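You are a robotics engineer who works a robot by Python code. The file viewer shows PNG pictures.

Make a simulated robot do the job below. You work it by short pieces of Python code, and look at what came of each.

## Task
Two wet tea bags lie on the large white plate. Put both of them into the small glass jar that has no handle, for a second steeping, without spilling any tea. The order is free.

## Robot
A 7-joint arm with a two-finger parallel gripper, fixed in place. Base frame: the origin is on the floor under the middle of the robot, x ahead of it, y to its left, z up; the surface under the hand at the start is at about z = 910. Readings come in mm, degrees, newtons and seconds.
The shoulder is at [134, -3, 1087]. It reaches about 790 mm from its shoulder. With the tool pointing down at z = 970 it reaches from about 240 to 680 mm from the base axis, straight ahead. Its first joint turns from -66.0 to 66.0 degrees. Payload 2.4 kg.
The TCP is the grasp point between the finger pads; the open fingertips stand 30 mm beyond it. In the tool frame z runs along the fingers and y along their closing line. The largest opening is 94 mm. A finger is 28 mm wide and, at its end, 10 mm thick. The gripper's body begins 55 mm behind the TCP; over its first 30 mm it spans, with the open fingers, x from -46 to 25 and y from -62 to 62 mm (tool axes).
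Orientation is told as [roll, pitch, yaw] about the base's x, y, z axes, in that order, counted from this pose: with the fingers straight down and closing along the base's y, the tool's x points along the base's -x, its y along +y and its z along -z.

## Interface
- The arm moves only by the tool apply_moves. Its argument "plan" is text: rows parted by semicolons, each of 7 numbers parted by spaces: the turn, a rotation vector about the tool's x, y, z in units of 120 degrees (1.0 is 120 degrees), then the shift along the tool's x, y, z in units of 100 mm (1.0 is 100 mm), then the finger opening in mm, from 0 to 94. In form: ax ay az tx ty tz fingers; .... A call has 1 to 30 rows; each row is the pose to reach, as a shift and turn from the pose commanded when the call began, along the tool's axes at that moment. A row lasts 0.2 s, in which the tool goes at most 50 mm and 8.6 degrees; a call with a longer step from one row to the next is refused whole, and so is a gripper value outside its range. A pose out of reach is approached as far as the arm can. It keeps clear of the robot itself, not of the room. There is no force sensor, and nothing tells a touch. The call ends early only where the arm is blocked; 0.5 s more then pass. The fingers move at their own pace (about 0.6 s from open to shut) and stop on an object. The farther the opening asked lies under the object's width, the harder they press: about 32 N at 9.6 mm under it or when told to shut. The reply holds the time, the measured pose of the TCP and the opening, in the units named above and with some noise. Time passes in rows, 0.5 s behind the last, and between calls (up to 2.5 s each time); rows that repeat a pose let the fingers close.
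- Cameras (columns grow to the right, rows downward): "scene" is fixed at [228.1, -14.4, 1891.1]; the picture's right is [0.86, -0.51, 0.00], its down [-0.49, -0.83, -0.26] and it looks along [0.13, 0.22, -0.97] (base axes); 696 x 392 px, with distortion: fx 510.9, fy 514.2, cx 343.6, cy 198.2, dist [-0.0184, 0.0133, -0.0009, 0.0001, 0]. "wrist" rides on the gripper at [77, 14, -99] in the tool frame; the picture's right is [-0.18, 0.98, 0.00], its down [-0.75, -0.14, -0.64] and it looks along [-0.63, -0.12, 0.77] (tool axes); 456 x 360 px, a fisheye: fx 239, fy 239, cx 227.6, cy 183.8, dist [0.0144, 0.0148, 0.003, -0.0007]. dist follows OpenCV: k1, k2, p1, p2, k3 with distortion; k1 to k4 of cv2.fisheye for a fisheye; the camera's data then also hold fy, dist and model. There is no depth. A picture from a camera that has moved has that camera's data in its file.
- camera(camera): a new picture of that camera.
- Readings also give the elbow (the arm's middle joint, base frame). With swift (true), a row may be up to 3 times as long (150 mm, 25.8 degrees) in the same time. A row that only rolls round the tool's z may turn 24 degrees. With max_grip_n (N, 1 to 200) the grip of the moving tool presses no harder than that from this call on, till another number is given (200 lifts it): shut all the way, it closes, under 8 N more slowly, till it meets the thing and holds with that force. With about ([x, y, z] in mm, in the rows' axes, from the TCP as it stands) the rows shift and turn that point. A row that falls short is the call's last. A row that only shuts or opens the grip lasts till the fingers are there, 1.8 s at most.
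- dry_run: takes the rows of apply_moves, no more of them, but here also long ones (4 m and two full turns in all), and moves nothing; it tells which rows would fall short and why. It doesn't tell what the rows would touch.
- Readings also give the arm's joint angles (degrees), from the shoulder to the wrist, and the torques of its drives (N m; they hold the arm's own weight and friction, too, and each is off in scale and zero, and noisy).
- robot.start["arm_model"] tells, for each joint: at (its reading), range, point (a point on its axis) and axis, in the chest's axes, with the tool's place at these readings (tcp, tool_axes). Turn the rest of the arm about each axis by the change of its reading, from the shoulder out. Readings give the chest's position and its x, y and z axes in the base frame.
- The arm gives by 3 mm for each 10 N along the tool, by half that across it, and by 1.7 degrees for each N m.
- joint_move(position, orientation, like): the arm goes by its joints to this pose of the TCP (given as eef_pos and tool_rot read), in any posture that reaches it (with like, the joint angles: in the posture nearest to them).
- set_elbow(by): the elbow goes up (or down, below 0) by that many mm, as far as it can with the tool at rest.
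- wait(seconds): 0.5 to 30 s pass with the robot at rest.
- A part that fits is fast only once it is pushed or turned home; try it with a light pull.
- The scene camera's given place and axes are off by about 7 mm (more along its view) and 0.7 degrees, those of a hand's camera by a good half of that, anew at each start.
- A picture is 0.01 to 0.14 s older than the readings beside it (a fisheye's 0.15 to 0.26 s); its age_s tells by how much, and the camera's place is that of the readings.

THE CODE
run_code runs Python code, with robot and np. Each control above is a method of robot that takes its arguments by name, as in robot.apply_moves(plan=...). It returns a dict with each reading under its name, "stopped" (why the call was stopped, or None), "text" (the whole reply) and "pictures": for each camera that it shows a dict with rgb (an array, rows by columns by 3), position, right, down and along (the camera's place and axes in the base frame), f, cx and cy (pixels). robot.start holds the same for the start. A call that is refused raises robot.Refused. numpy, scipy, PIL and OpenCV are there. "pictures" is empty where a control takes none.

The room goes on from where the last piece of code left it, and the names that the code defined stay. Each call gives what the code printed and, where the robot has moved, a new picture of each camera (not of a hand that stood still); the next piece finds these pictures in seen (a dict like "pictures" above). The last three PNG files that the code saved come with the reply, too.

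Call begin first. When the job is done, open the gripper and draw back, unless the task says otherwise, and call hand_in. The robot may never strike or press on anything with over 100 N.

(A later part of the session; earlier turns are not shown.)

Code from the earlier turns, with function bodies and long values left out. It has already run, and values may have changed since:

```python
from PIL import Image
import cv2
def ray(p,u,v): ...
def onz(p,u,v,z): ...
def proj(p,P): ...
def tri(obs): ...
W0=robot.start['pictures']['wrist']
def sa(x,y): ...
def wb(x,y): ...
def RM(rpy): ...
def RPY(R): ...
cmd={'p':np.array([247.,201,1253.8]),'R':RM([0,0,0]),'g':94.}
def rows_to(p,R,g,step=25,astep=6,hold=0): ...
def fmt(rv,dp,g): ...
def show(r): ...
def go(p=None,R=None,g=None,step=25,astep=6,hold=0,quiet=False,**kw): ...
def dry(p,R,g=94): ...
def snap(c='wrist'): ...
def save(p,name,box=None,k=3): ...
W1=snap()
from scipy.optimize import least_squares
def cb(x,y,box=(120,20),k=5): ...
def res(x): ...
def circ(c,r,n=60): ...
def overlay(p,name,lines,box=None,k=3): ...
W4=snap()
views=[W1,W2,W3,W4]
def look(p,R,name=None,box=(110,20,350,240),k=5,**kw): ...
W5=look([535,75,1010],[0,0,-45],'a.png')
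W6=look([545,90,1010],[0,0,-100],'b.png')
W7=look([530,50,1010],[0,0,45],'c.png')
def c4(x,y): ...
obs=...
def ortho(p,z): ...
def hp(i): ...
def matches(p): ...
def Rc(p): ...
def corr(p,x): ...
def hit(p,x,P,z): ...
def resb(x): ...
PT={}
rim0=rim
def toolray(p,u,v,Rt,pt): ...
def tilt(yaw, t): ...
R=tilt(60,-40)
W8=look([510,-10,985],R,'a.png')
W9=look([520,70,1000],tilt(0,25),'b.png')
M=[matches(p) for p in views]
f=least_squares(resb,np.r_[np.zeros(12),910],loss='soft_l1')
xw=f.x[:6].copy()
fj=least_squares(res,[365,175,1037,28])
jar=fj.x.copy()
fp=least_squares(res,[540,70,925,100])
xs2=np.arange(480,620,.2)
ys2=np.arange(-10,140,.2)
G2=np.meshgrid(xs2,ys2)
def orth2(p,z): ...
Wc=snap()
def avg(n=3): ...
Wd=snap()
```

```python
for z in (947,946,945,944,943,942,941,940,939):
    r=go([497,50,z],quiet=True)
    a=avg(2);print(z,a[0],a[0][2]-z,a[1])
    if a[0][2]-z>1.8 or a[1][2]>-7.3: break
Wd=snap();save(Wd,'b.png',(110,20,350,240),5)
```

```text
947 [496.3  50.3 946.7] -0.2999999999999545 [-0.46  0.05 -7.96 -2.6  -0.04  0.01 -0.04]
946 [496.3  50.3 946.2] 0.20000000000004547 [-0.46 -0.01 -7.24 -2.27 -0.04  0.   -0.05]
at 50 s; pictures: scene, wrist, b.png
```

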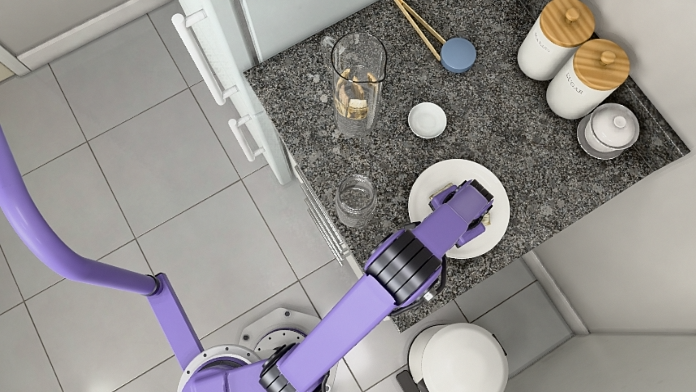

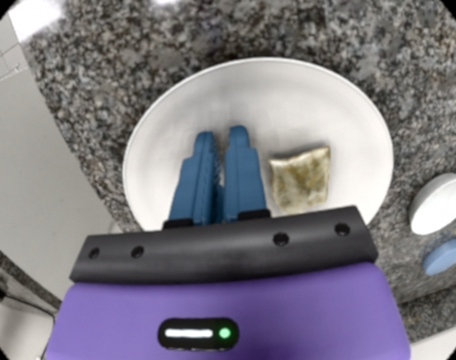

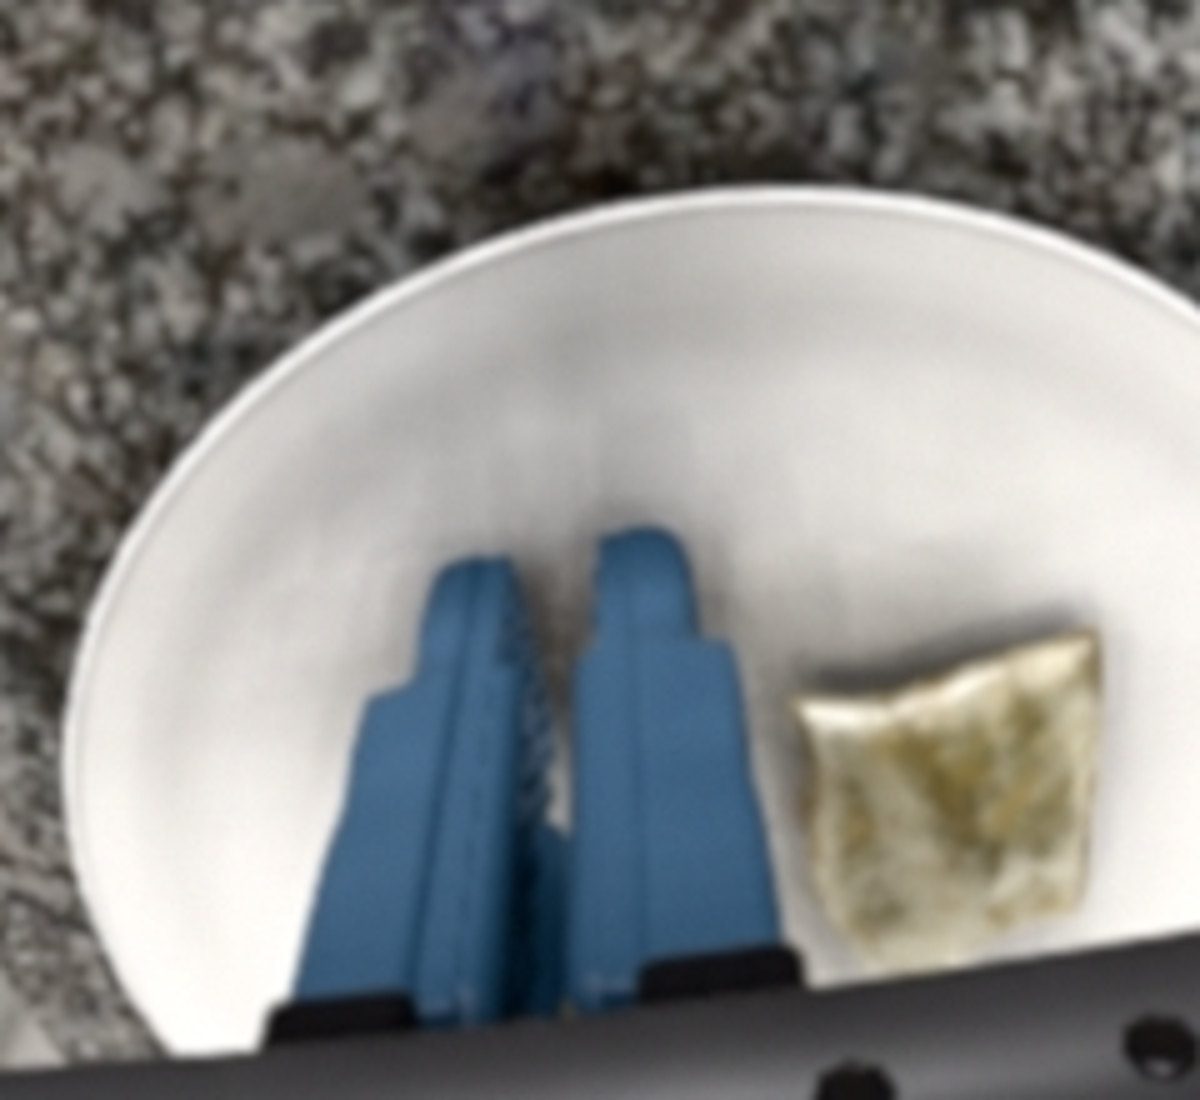

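```python
go([497,50,985],step=15)
yaw2=-24
ax=np.array([np.cos(np.radians(yaw2)),np.sin(np.radians(yaw2)),0])
G2p=np.array([560.2,39.8,0])-4*ax
go(G2p+[0,0,985],[0,0,yaw2],g=50,hold=3)
go(G2p+[0,0,966],step=10,hold=2)
Wa=snap();save(Wa,'a.png',(110,20,350,240),5)
print(avg(2))
```

```text
{'time': 50.6, 'eef_pos': [496.9, 50.0, 984.6], 'tool_rot': [-0.1, 0.1, 0.0], 'width': 9.3, 'joint angles': [13.7, -26.3, 30.4, 105.8, -0.3, 43.8, 12.8], 'elbow': [296.8, 6.0, 1359.4], 'stopped': None}
cmd [497.  50. 985.] [-0.  0.  0.]
{'time': 52.3, 'eef_pos': [556.9, 40.6, 985.2], 'tool_rot': [0.1, 0.3, -23.9], 'width': 49.6, 'joint angles': [10.1, -18.8, 39.0, 89.6, 0.2, 51.5, 32.3], 'elbow': [334.3, 7.8, 1331.0], 'stopped': None}
cmd [556.55  41.43 985.  ] [  0.   0. -24.]
{'time': 53.2, 'eef_pos': [555.9, 42.9, 964.9], 'tool_rot': [0.1, 0.1, -23.7], 'width': 49.6, 'joint angles': [10.1, -18.9, 41.0, 90.8, 0.2, 48.3, 32.3], 'elbow': [340.1, 10.2, 1324.5], 'stopped': None}
cmd [556.55  41.43 966.  ] [  0.   0. -24.]
(array([555.9,  42.8, 965.2]), array([-0.43,  0.07, -8.95, -3.11, -0.04,  0.01, -0.05]), array([  0.1,   0.1, -23.7]))
at 54 s; pictures: scene, wrist, a.png
```

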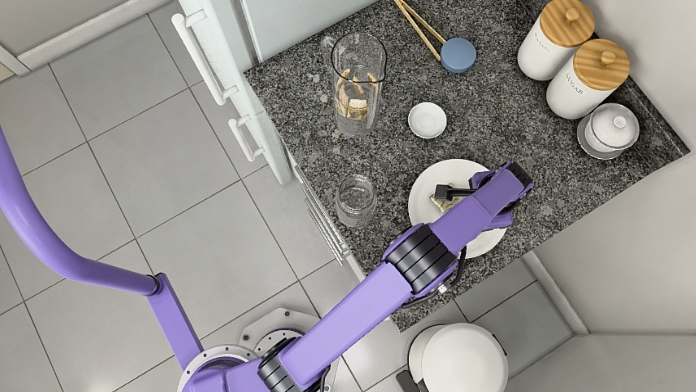

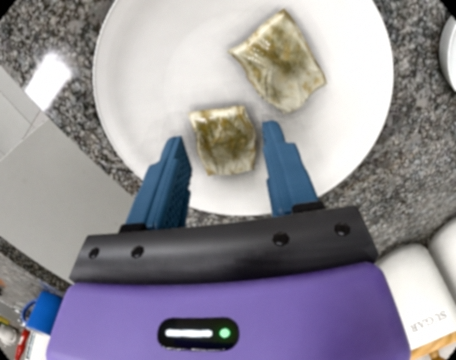

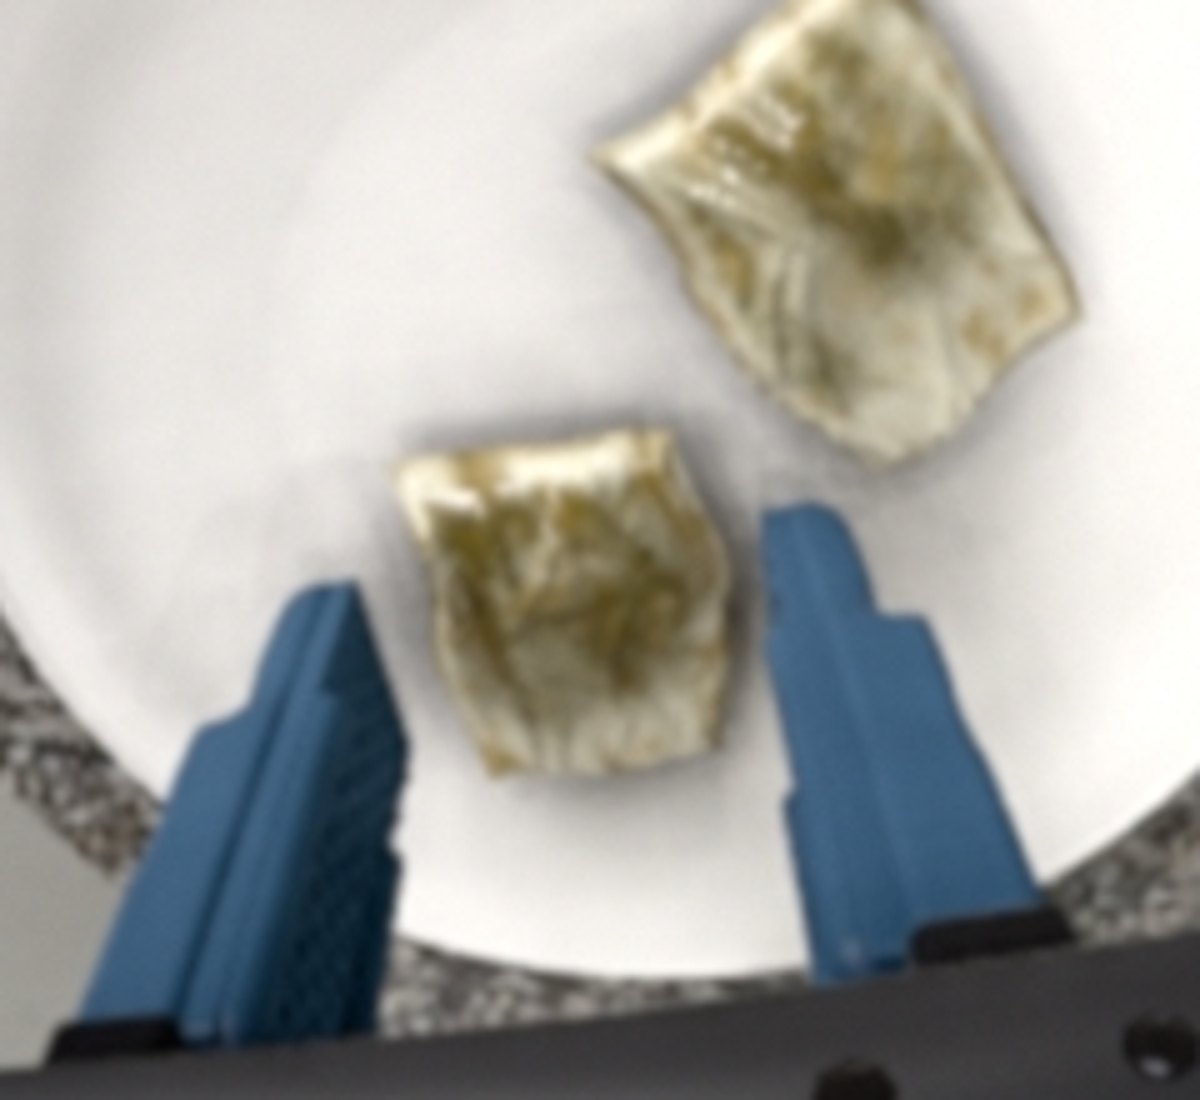

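```python
# camera in the tool frame (nominal + fitted correction)
Wt=dict(W7);Wt.update(position=np.array([77.,14,-99]),right=RM([0,0,0]).T@W0['right'],down=RM([0,0,0]).T@W0['down'],along=RM([0,0,0]).T@W0['along'])
Rm=np.mean([RM(rr).T@Rc(p) for p,rr in [(W0,[-.1,-.1,.1]),(W1,[-.1,-.1,.1]),(W4,[-.1,-.1,.1]),(W7,[.1,0,44.8]),(W6,[-.1,.1,-100])]],0)
Wt['right'],Wt['down'],Wt['along']=Rm.T
Wtc=corr(Wt,xw);print(Wtc['position'])
def sh_(p,d):
    q=dict(p);q['position']=p['position']-np.array(d);return q
print('L',tri([(sh_(Wtc,[0,-w/2,0]),*c4(*q)) for w,q in [(94.2,(198,613)),(49.6,(355,581)),(9.3,(512,553))]]))
print('R',tri([(sh_(Wtc,[0,w/2,0]),*c4(*q)) for w,q in [(94.2,(940,490)),(49.6,(763,511)),(9.3,(602,536))]]))
print('Lfar',tri([(sh_(Wtc,[0,-w/2,0]),*c4(*q)) for w,q in [(94.2,(263,770)),(49.6,(410,745))]]))
def totool(P,pos,rpy): return RM(rpy).T@(P-np.array(pos))
for n,q in [('E',(395,466)),('F',(668,430)),('bulge',(728,570)),('G',(722,746)),('H',(492,778)),('left',(437,650)),('D',(880,466)),('b1edge',(780,400))]:
    o,d=ray(Wtc,*c4(*q));zz=965.2-923;print(n,o+d*(zz-o[2])/d[2])
```

```text
[  77.42   15.61 -105.84]
L (array([13.81, -1.59, 26.93]), [np.float64(0.1), np.float64(0.2), np.float64(0.1)])
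R (array([13.16,  0.37, 28.35]), [np.float64(0.2), np.float64(0.1), np.float64(0.1)])
Lfar (array([-12.99,  -1.98,  27.85]), [np.float64(0.1), np.float64(0.1)])
E [ 22.28 -21.17  42.2 ]
F [20.41 15.17 42.2 ]
bulge [-1.58 20.27 42.2 ]
G [-31.58  15.78  42.2 ]
H [-31.2  -20.33  42.2 ]
left [ -6.88 -22.82  42.2 ]
D [10.99 42.62 42.2 ]
b1edge [22.28 30.16 42.2 ]
at 54 s; pictures: none, as the robot has not moved
```

```python
xw[:3]+=Rm.T@np.array([0,0.6,2.5]);Wtc=corr(Wt,xw);print(Wtc['position'])
jar[2]-=2.5
G2p=G2p+cmd['R']@np.array([0,-1.,0])
def descend(P,zs,thr=.35):
    base=None
    for z in zs:
        go(P+[0,0,z],quiet=True,step=6)
        a=avg(2);print(z,a[0],a[1])
        if base is None: base=a[1][2]
        if a[1][2]-base>thr: print('touch');return z
        base=min(base,a[1][2])*.5+base*.5
descend(G2p,(959,956,953,951,950,949,948,947,946))
Wa=snap();save(Wa,'a.png',(110,20,350,240),5)
```

```text
[  77.42   16.21 -103.34]
959 [554.65  40.5  959.1 ] [-0.45  0.04 -8.95 -3.04 -0.04  0.01 -0.05]
956 [555.7  41.1 955.1] [-0.45  0.06 -8.96 -3.01 -0.04  0.01 -0.05]
953 [556.   41.  952.2] [-0.44  0.07 -9.02 -3.   -0.04  0.01 -0.04]
951 [557.    40.2  950.25] [-0.43  0.08 -9.07 -2.97 -0.04  0.   -0.05]
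950 [555.75  41.2  949.15] [-0.48  0.04 -9.04 -2.97 -0.04  0.   -0.04]
949 [557.1  41.  948.7] [-0.45  0.07 -9.   -2.98 -0.04  0.01 -0.04]
948 [557.1  41.  948.7] [-0.45  0.06 -8.98 -2.95 -0.04  0.   -0.04]
947 [556.1  41.5 946.6] [-0.45  0.07 -9.02 -2.98 -0.04  0.   -0.04]
946 [556.1  41.6 946.5] [-0.35  0.12 -8.   -2.48 -0.04 -0.07 -0.06]
touch
at 68 s; pictures: scene, wrist, a.png
```

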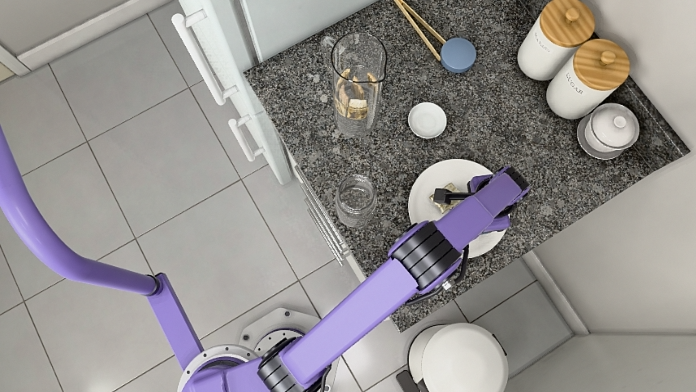

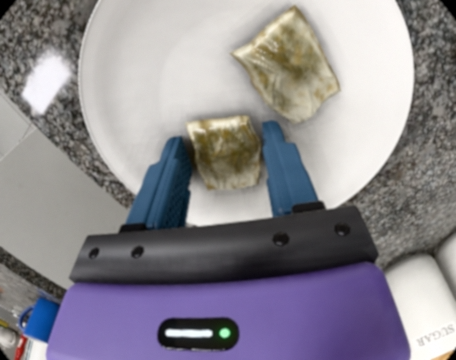

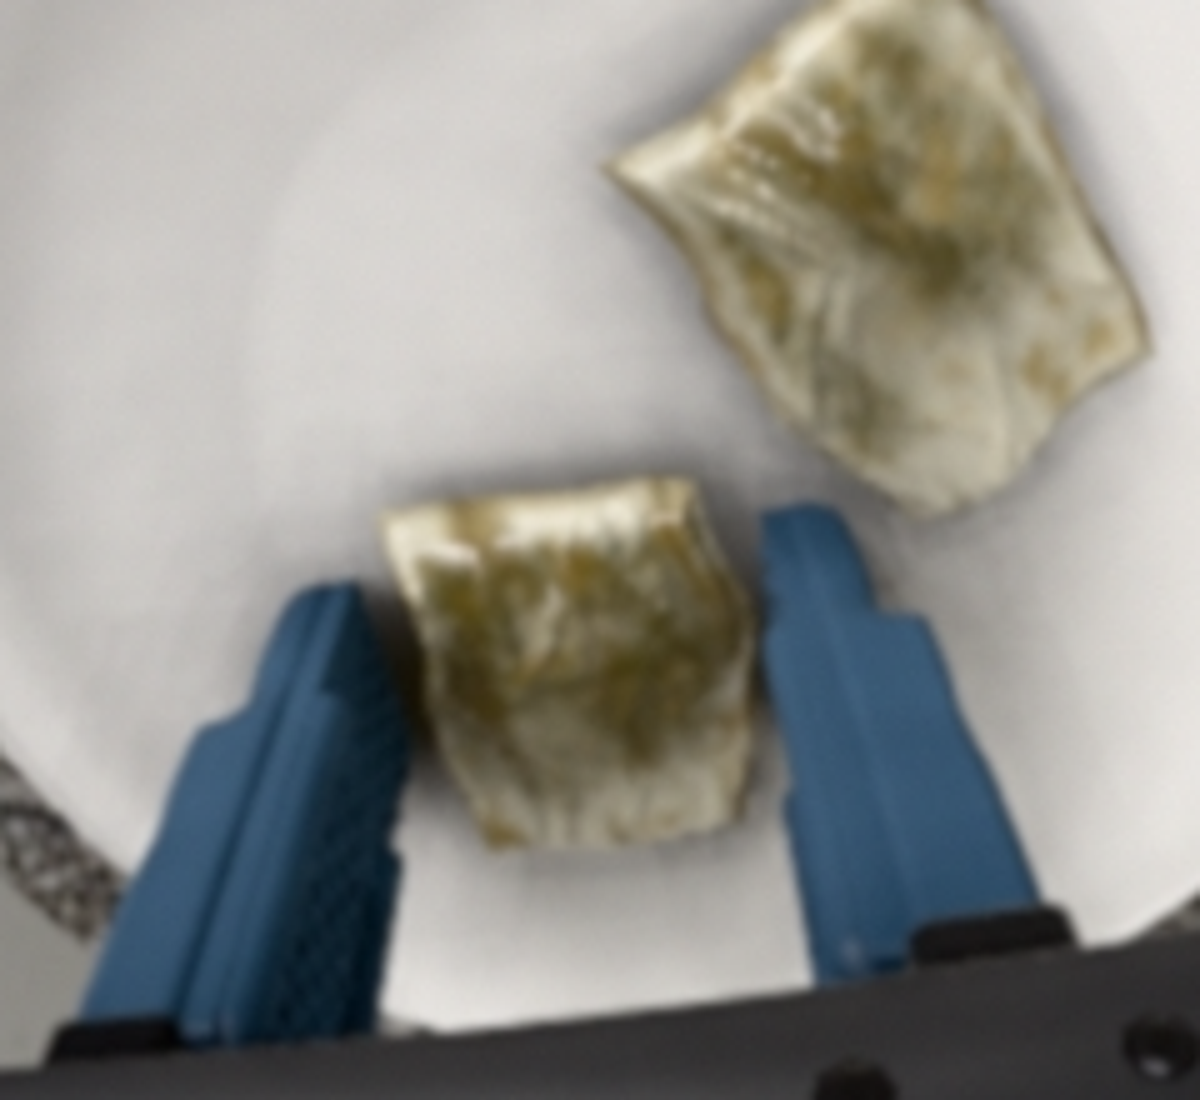

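```python
go(G2p+[0,0,947.4],quiet=True,max_grip_n=2)
r=go(g=0,max_grip_n=2)
for i in range(4):
    q=robot.wait(seconds=.5);print(q['width'],q['joint torques'])
Wa=snap();save(Wa,'a.png',(110,20,350,240),5)
```

```text
{'time': 72.9, 'eef_pos': [556.4, 40.2, 948.0], 'tool_rot': [0.0, 0.1, -24.1], 'width': 19.9, 'joint angles': [10.2, -18.7, 43.2, 91.2, 0.2, 45.7, 32.4], 'elbow': [347.8, 9.4, 1315.6], 'stopped': None}
cmd [556.14  40.51 947.4 ] [  0.   0. -24.]
19.4 [-0.47, 0.07, -9.0, -2.96, -0.03, 0.0, -0.04]
15.1 [-0.44, 0.06, -9.0, -2.95, -0.02, 0.0, -0.04]
14.8 [-0.46, 0.07, -8.95, -2.98, -0.03, 0.0, -0.05]
14.8 [-0.42, 0.04, -8.97, -2.98, -0.04, -0.01, -0.04]
at 75 s; pictures: scene, wrist, a.png
```

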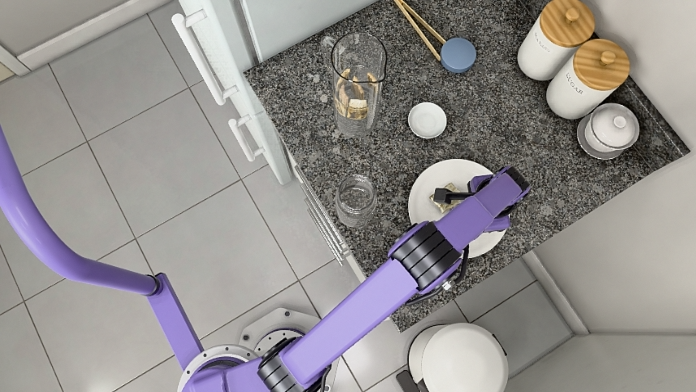

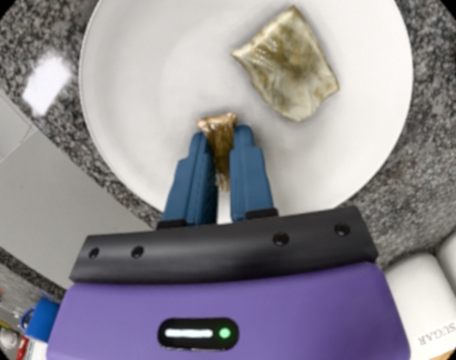

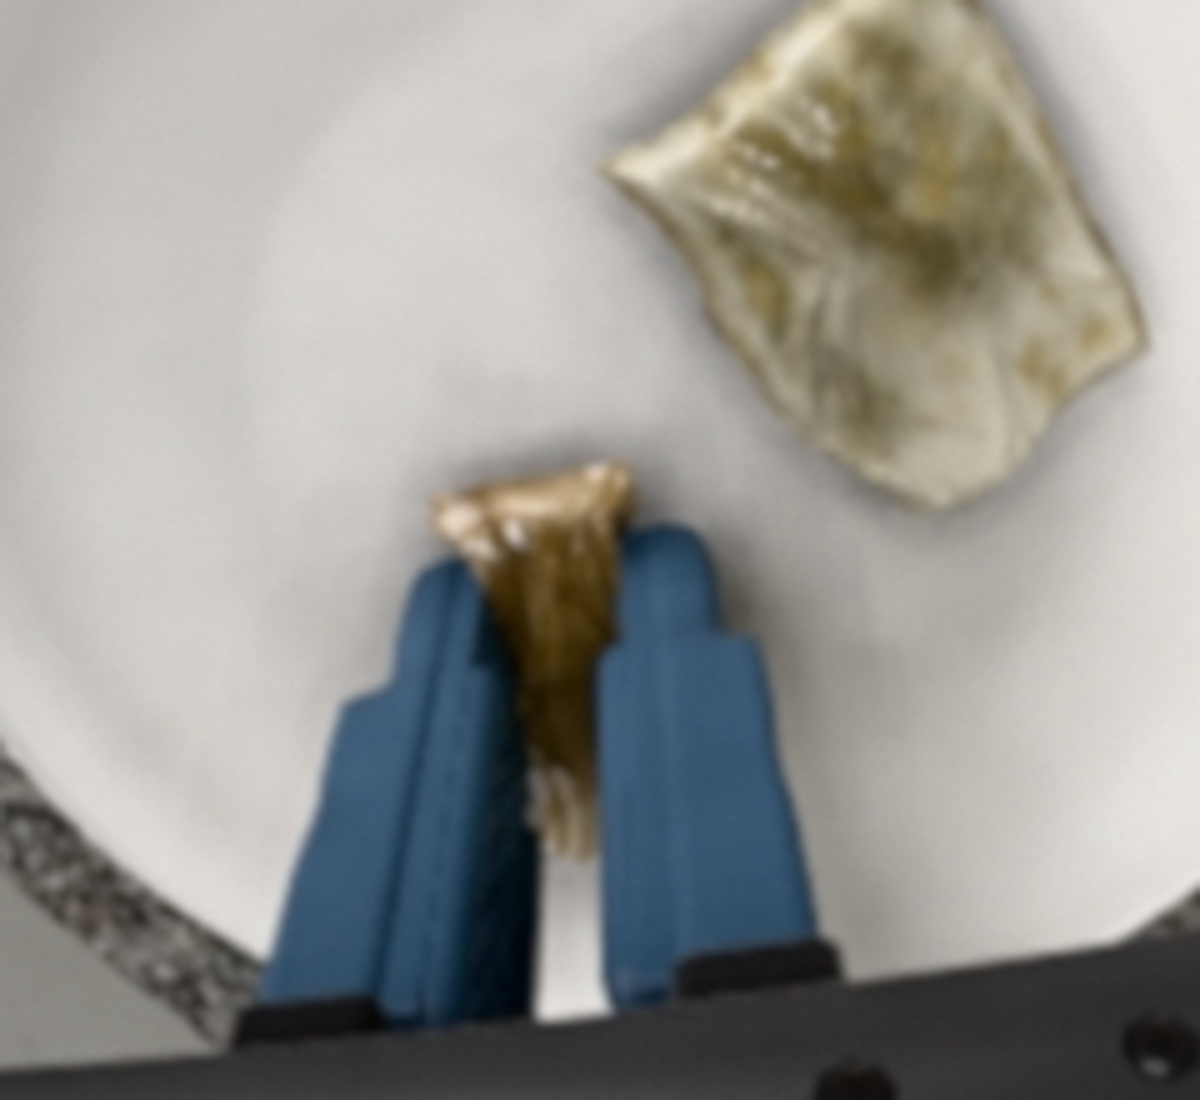

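```python
r=go(g=28,max_grip_n=1)
Wa=snap();save(Wa,'a.png',(160,80,300,220),8)
q=robot.wait(seconds=1.5);print(q['width'])
Wb=snap();save(Wb,'b.png',(160,80,300,220),8)
```

```text
{'time': 78.2, 'eef_pos': [556.4, 40.2, 948.1], 'tool_rot': [0.0, 0.1, -24.1], 'width': 28.2, 'joint angles': [10.2, -18.7, 43.2, 91.2, 0.2, 45.7, 32.4], 'elbow': [347.8, 9.4, 1315.6], 'stopped': None}
cmd [556.14  40.51 947.4 ] [  0.   0. -24.]
28.2
at 80 s; pictures: scene, wrist, a.png, b.png
```

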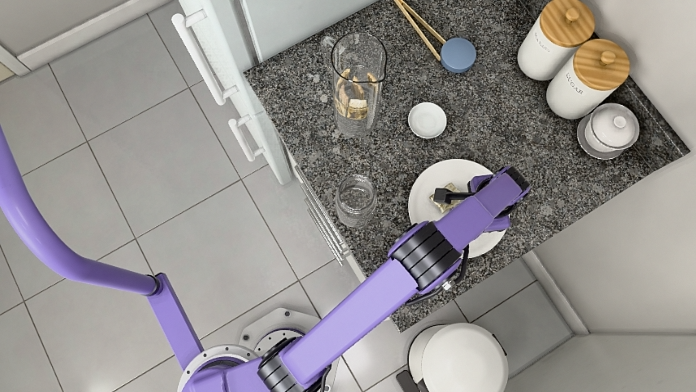

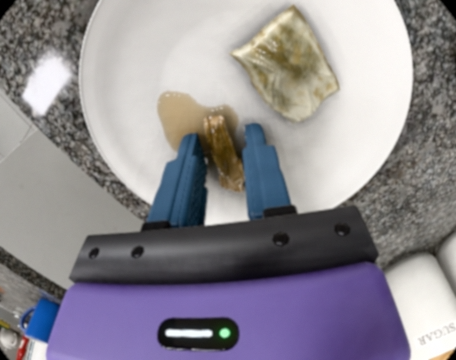

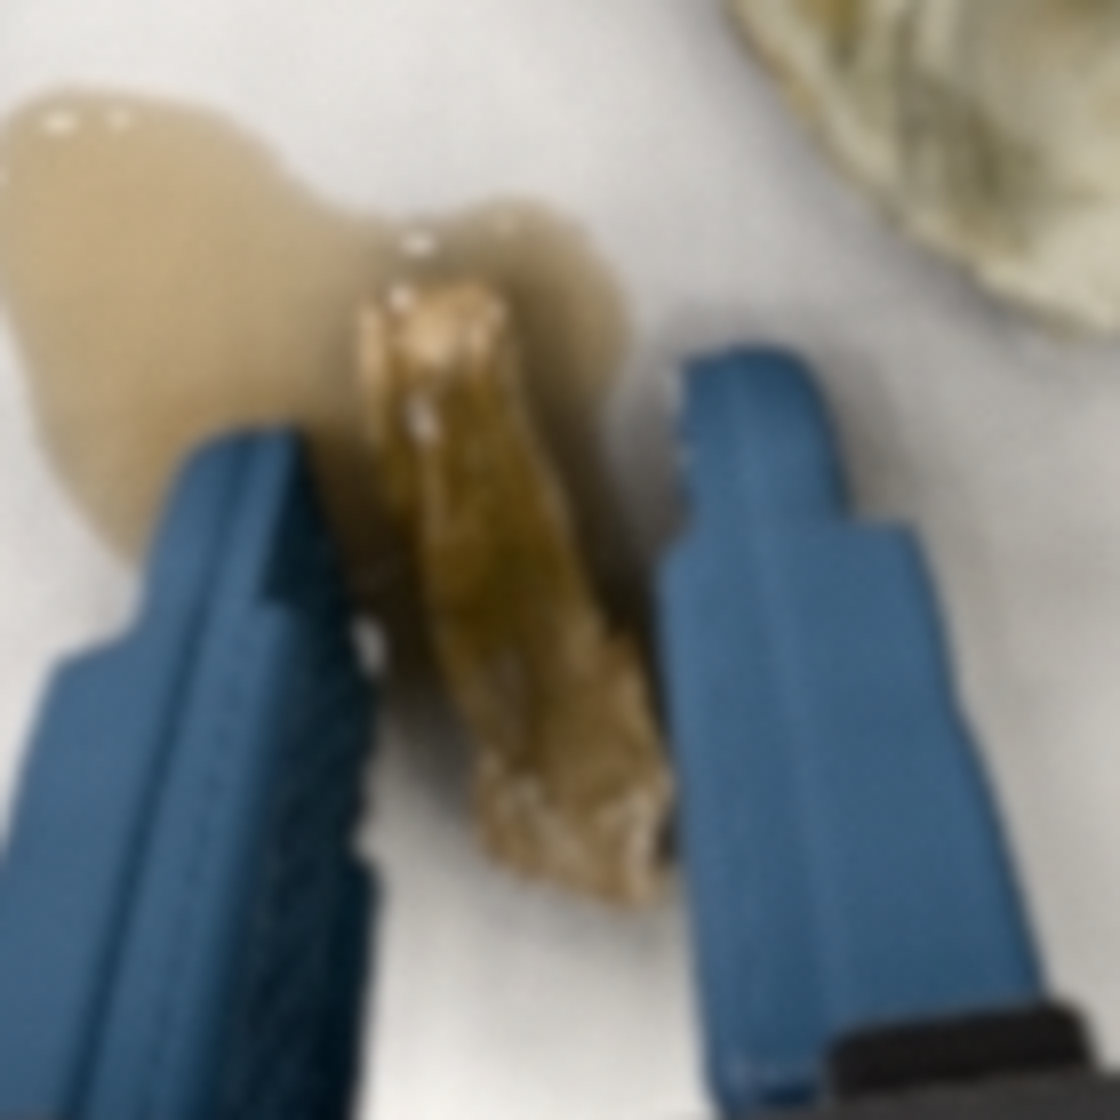

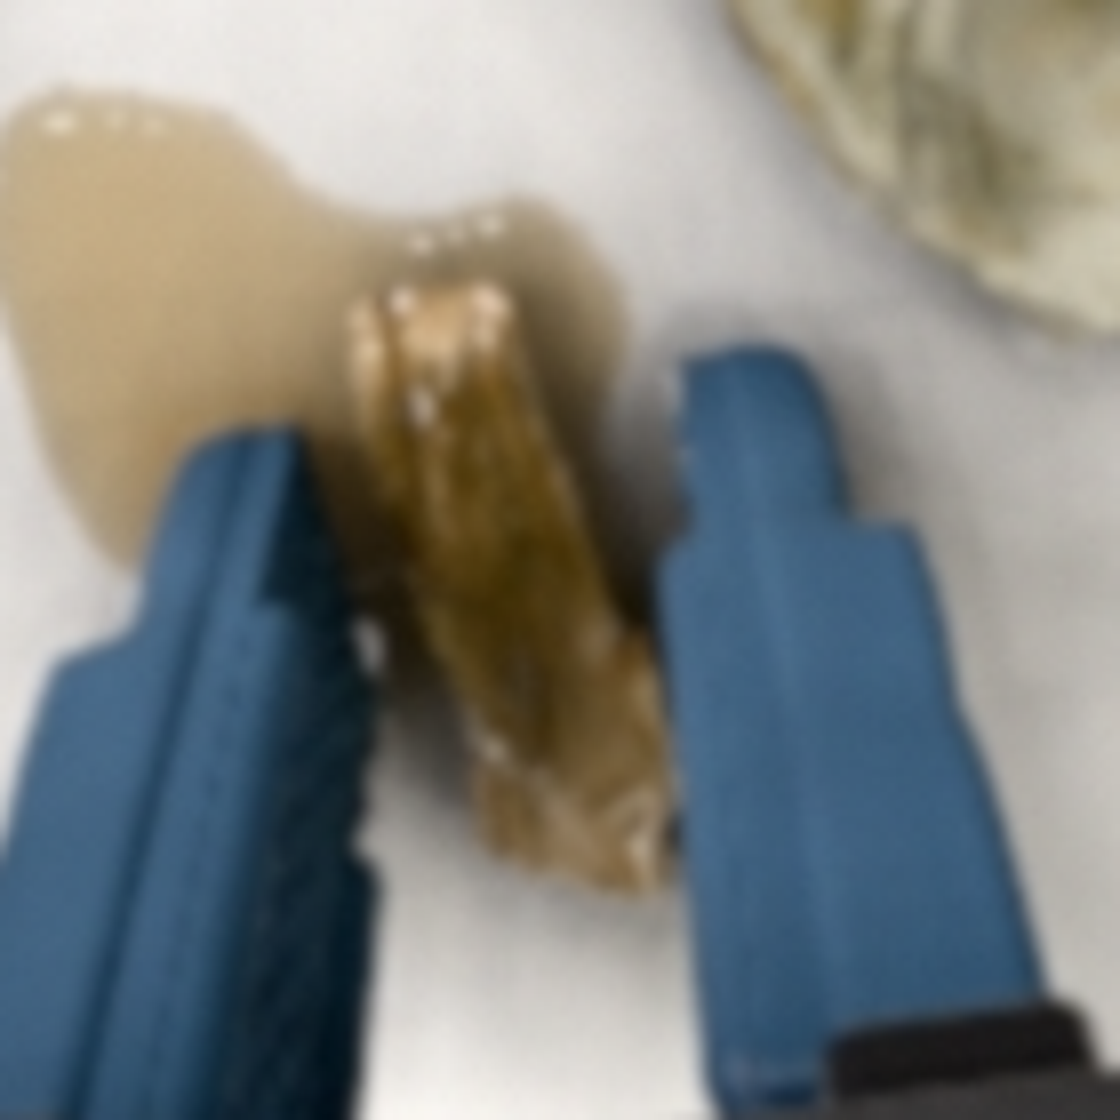

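```python
r=go(g=40)
ims=[]
for t in (0.5,3,6,12):
    robot.wait(seconds=t);w=snap();ims.append(np.array(Image.fromarray(w['rgb']).crop((145,75,305,215)).resize((800,700),Image.BICUBIC)))
Image.fromarray(np.vstack([np.hstack(ims[:2]),np.hstack(ims[2:])])).save('a.png')
```

```text
{'time': 81.1, 'eef_pos': [556.4, 40.2, 948.1], 'tool_rot': [0.0, 0.1, -24.1], 'width': 40.1, 'joint angles': [10.2, -18.7, 43.2, 91.2, 0.2, 45.7, 32.4], 'elbow': [347.8, 9.4, 1315.6], 'stopped': None}
cmd [556.14  40.51 947.4 ] [  0.   0. -24.]
at 103 s; pictures: scene, wrist, a.png
```

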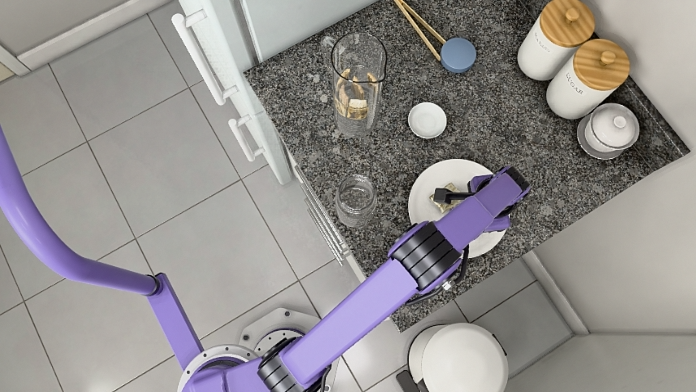

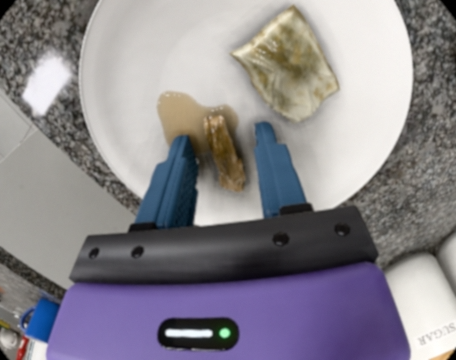

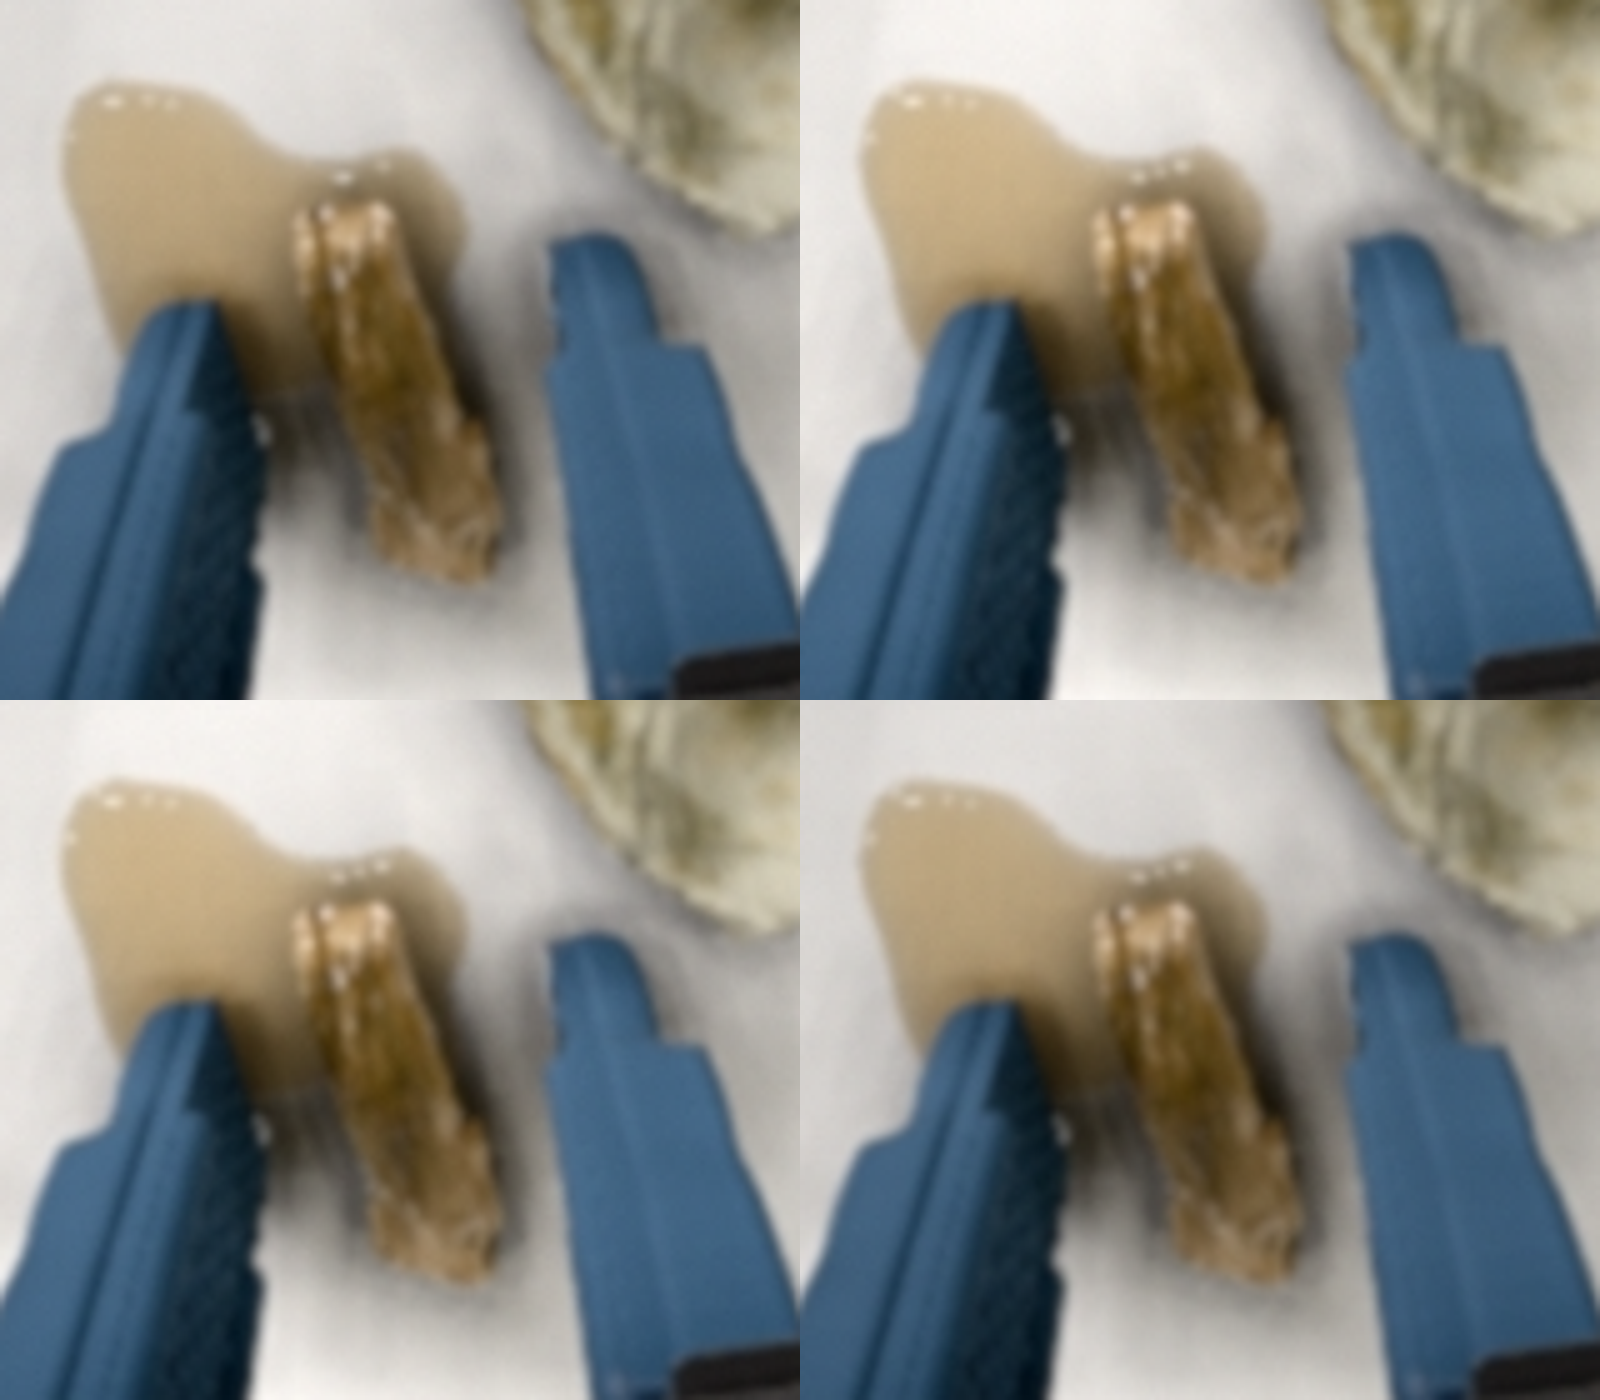

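```python
def tz(q,zt,box=(145,75),k=5):
    o,d=ray(Wtc,*cb(*q,box,k));return o+d*(zt-o[2])/d[2]
for zt in (25,20):
    print(zt,'L',[tz(q,zt)[:2] for q in [(295,230),(315,330),(350,430),(375,520)]])
    print(zt,'R',[tz(q,zt)[:2] for q in [(392,215),(440,340),(465,420),(498,480),(495,560)]])
print('puddle',[tz(q,32)[:2] for q in [(65,150),(110,80),(410,148),(465,220),(120,350),(330,390)]])
```

```text
25 L [array([22.97, -8.3 ]), array([ 9.36, -9.05]), array([-5.94, -7.98]), array([-21.06,  -7.81])]
25 R [array([22.67,  3.18]), array([5.11, 5.75]), array([-7.12,  6.89]), array([-17.38,   9.71]), array([-31.15,   7.34])]
20 L [array([25.09, -7.35]), array([12.01, -8.06]), array([-2.69, -7.04]), array([-17.22,  -6.87])]
20 R [array([24.8 ,  3.69]), array([7.93, 6.16]), array([-3.83,  7.25]), array([-13.69,   9.96]), array([-26.92,   7.68])]
puddle [array([ 36.66, -34.69]), array([ 43.88, -26.55]), array([27.92,  6.26]), array([17.41, 11.12]), array([  7.98, -36.64]), array([ -3.68, -10.55])]
at 103 s; pictures: none, as the robot has not moved
```

```python
def crop(w,box=(145,75,305,215),k=5): return np.array(Image.fromarray(w['rgb']).crop(box).resize(((box[2]-box[0])*k,(box[3]-box[1])*k),Image.BICUBIC))
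def grid(ims,name='a.png'):
    ims=list(ims)
    if len(ims)%2: ims.append(ims[-1]*0)
    Image.fromarray(np.vstack([np.hstack(ims[i:i+2]) for i in range(0,len(ims),2)])).save(name)
ims=[]
go(R=[0,0,-21],quiet=True)
for g in (24,18):
    r=go(g=g,max_grip_n=1,quiet=True);print(r['width'])
ims.append(crop(snap()))
r=go(g=14,max_grip_n=1,quiet=True);print(r['width'])
ims.append(crop(snap()))
go(G2p+[0,0,956],step=3)
ims.append(crop(snap()))
q=robot.wait(seconds=2);print(q['width'])
ims.append(crop(snap()))
grid(ims)
```

```text
27.2
18.0
12.1
{'time': 107.7, 'eef_pos': [556.0, 40.3, 956.0], 'tool_rot': [0.1, 0.1, -21.0], 'width': 13.0, 'joint angles': [10.4, -18.9, 42.2, 91.0, 0.2, 46.8, 29.5], 'elbow': [345.1, 7.4, 1316.6], 'stopped': None}
cmd [556.14  40.51 956.  ] [  0.   0. -21.]
12.2
at 110 s; pictures: scene, wrist, a.png
```

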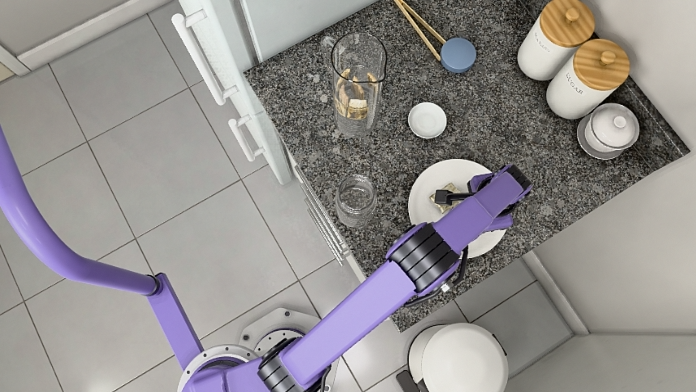

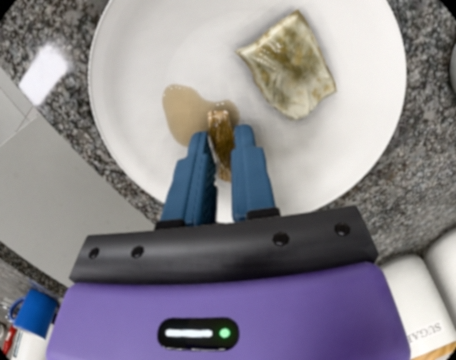

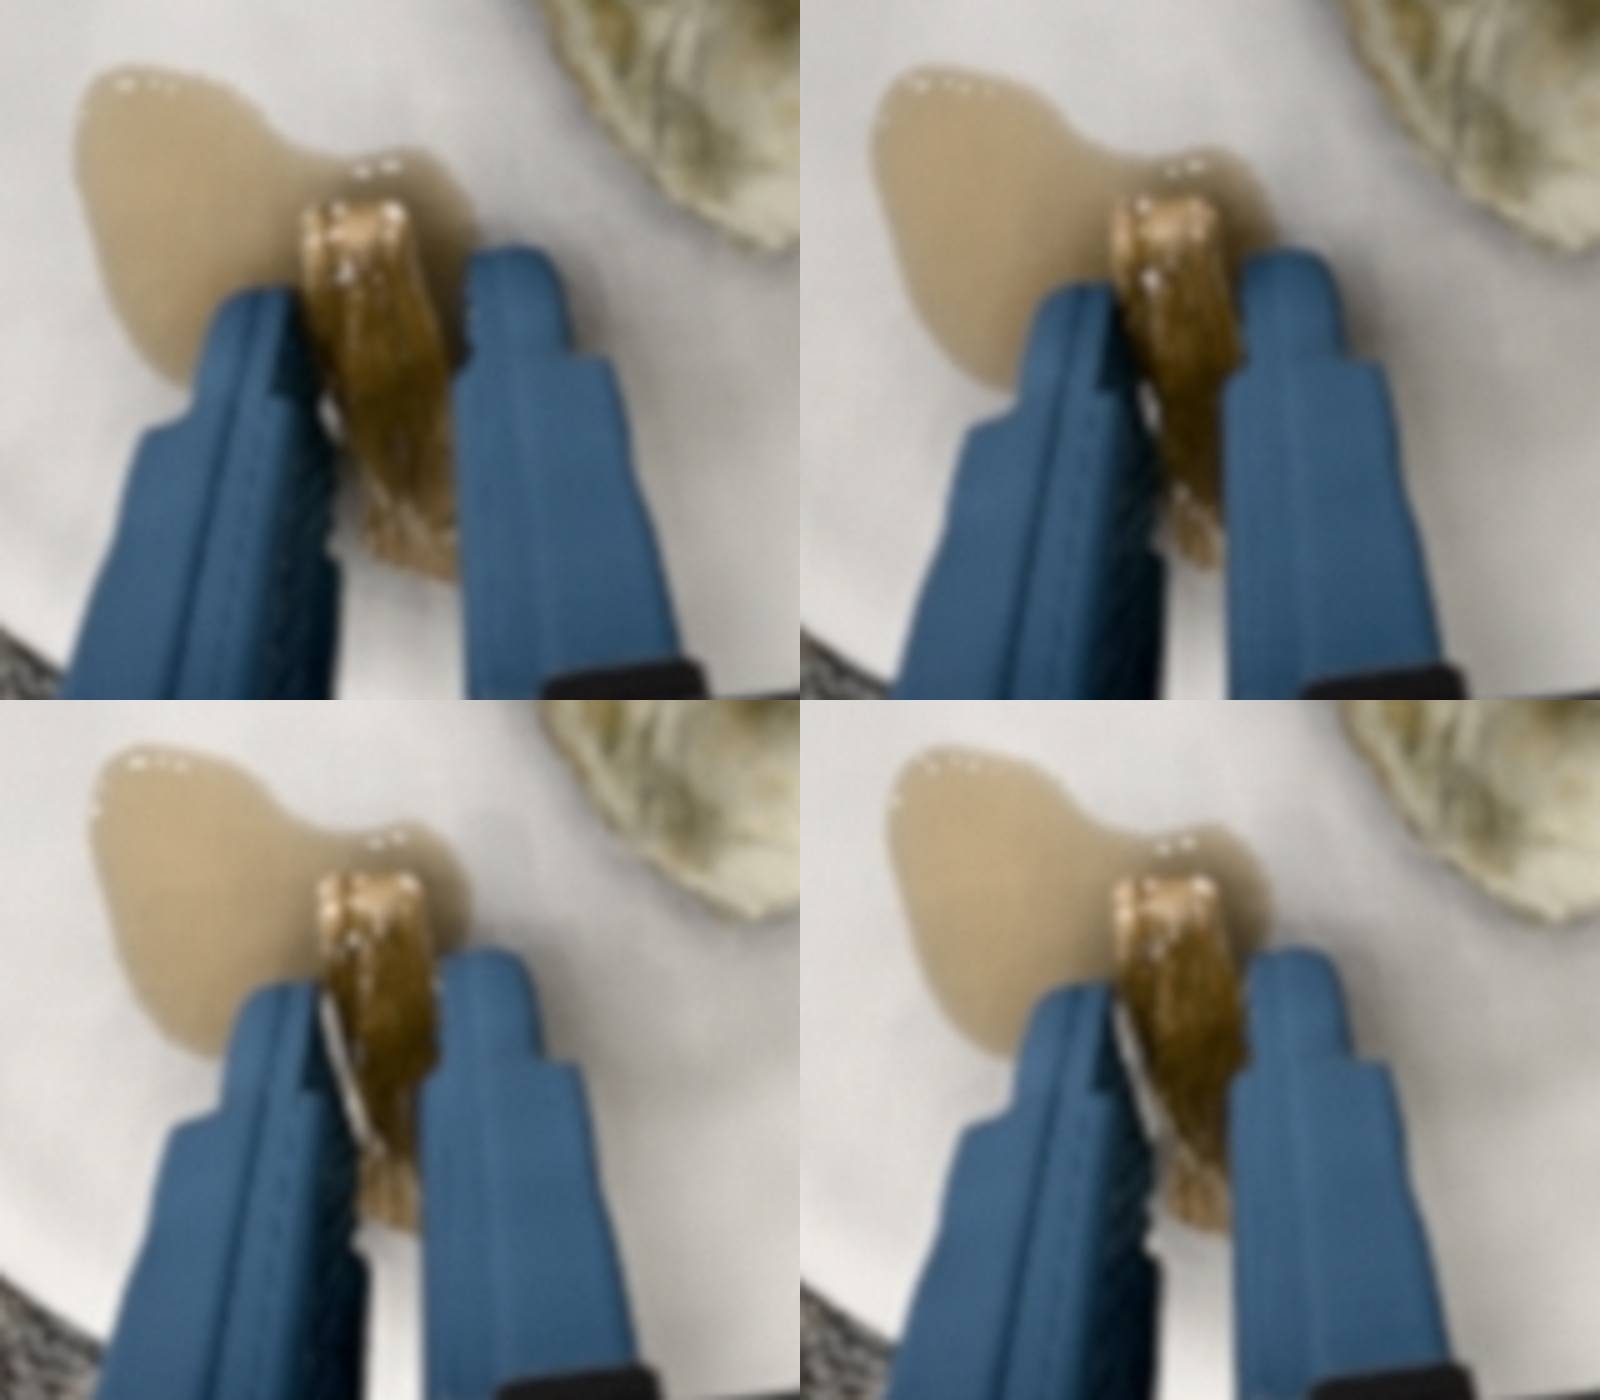

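```python
def trial(P,g,zlow=947.4,zup=956,pre=None,box=(145,75,305,215)):
    ims=[]
    if pre: go(g=pre,quiet=True);robot.wait(seconds=.5)
    go(P+[0,0,zlow],step=3,quiet=True)
    ims.append(crop(snap(),box))
    r=go(g=g,max_grip_n=1,quiet=True);print(r['width'],[robot.wait(seconds=.5)['width'] for i in range(2)])
    ims.append(crop(snap(),box))
    r=go(P+[0,0,zup],step=3)
    ims.append(crop(snap(),box))
    q=robot.wait(seconds=2);print(q['width'])
    ims.append(crop(snap(),box))
    grid(ims)
trial(G2p,11.5,pre=18)
```

```text
14.2 [11.2, 11.1]
{'time': 115.1, 'eef_pos': [555.3, 40.7, 954.9], 'tool_rot': [0.1, 0.1, -21.0], 'width': 11.1, 'joint angles': [10.3, -18.9, 42.1, 91.2, 0.2, 46.8, 29.5], 'elbow': [345.0, 7.6, 1318.5], 'stopped': None}
cmd [556.14  40.51 956.  ] [  0.   0. -21.]
11.1
at 117 s; pictures: scene, wrist, a.png
```

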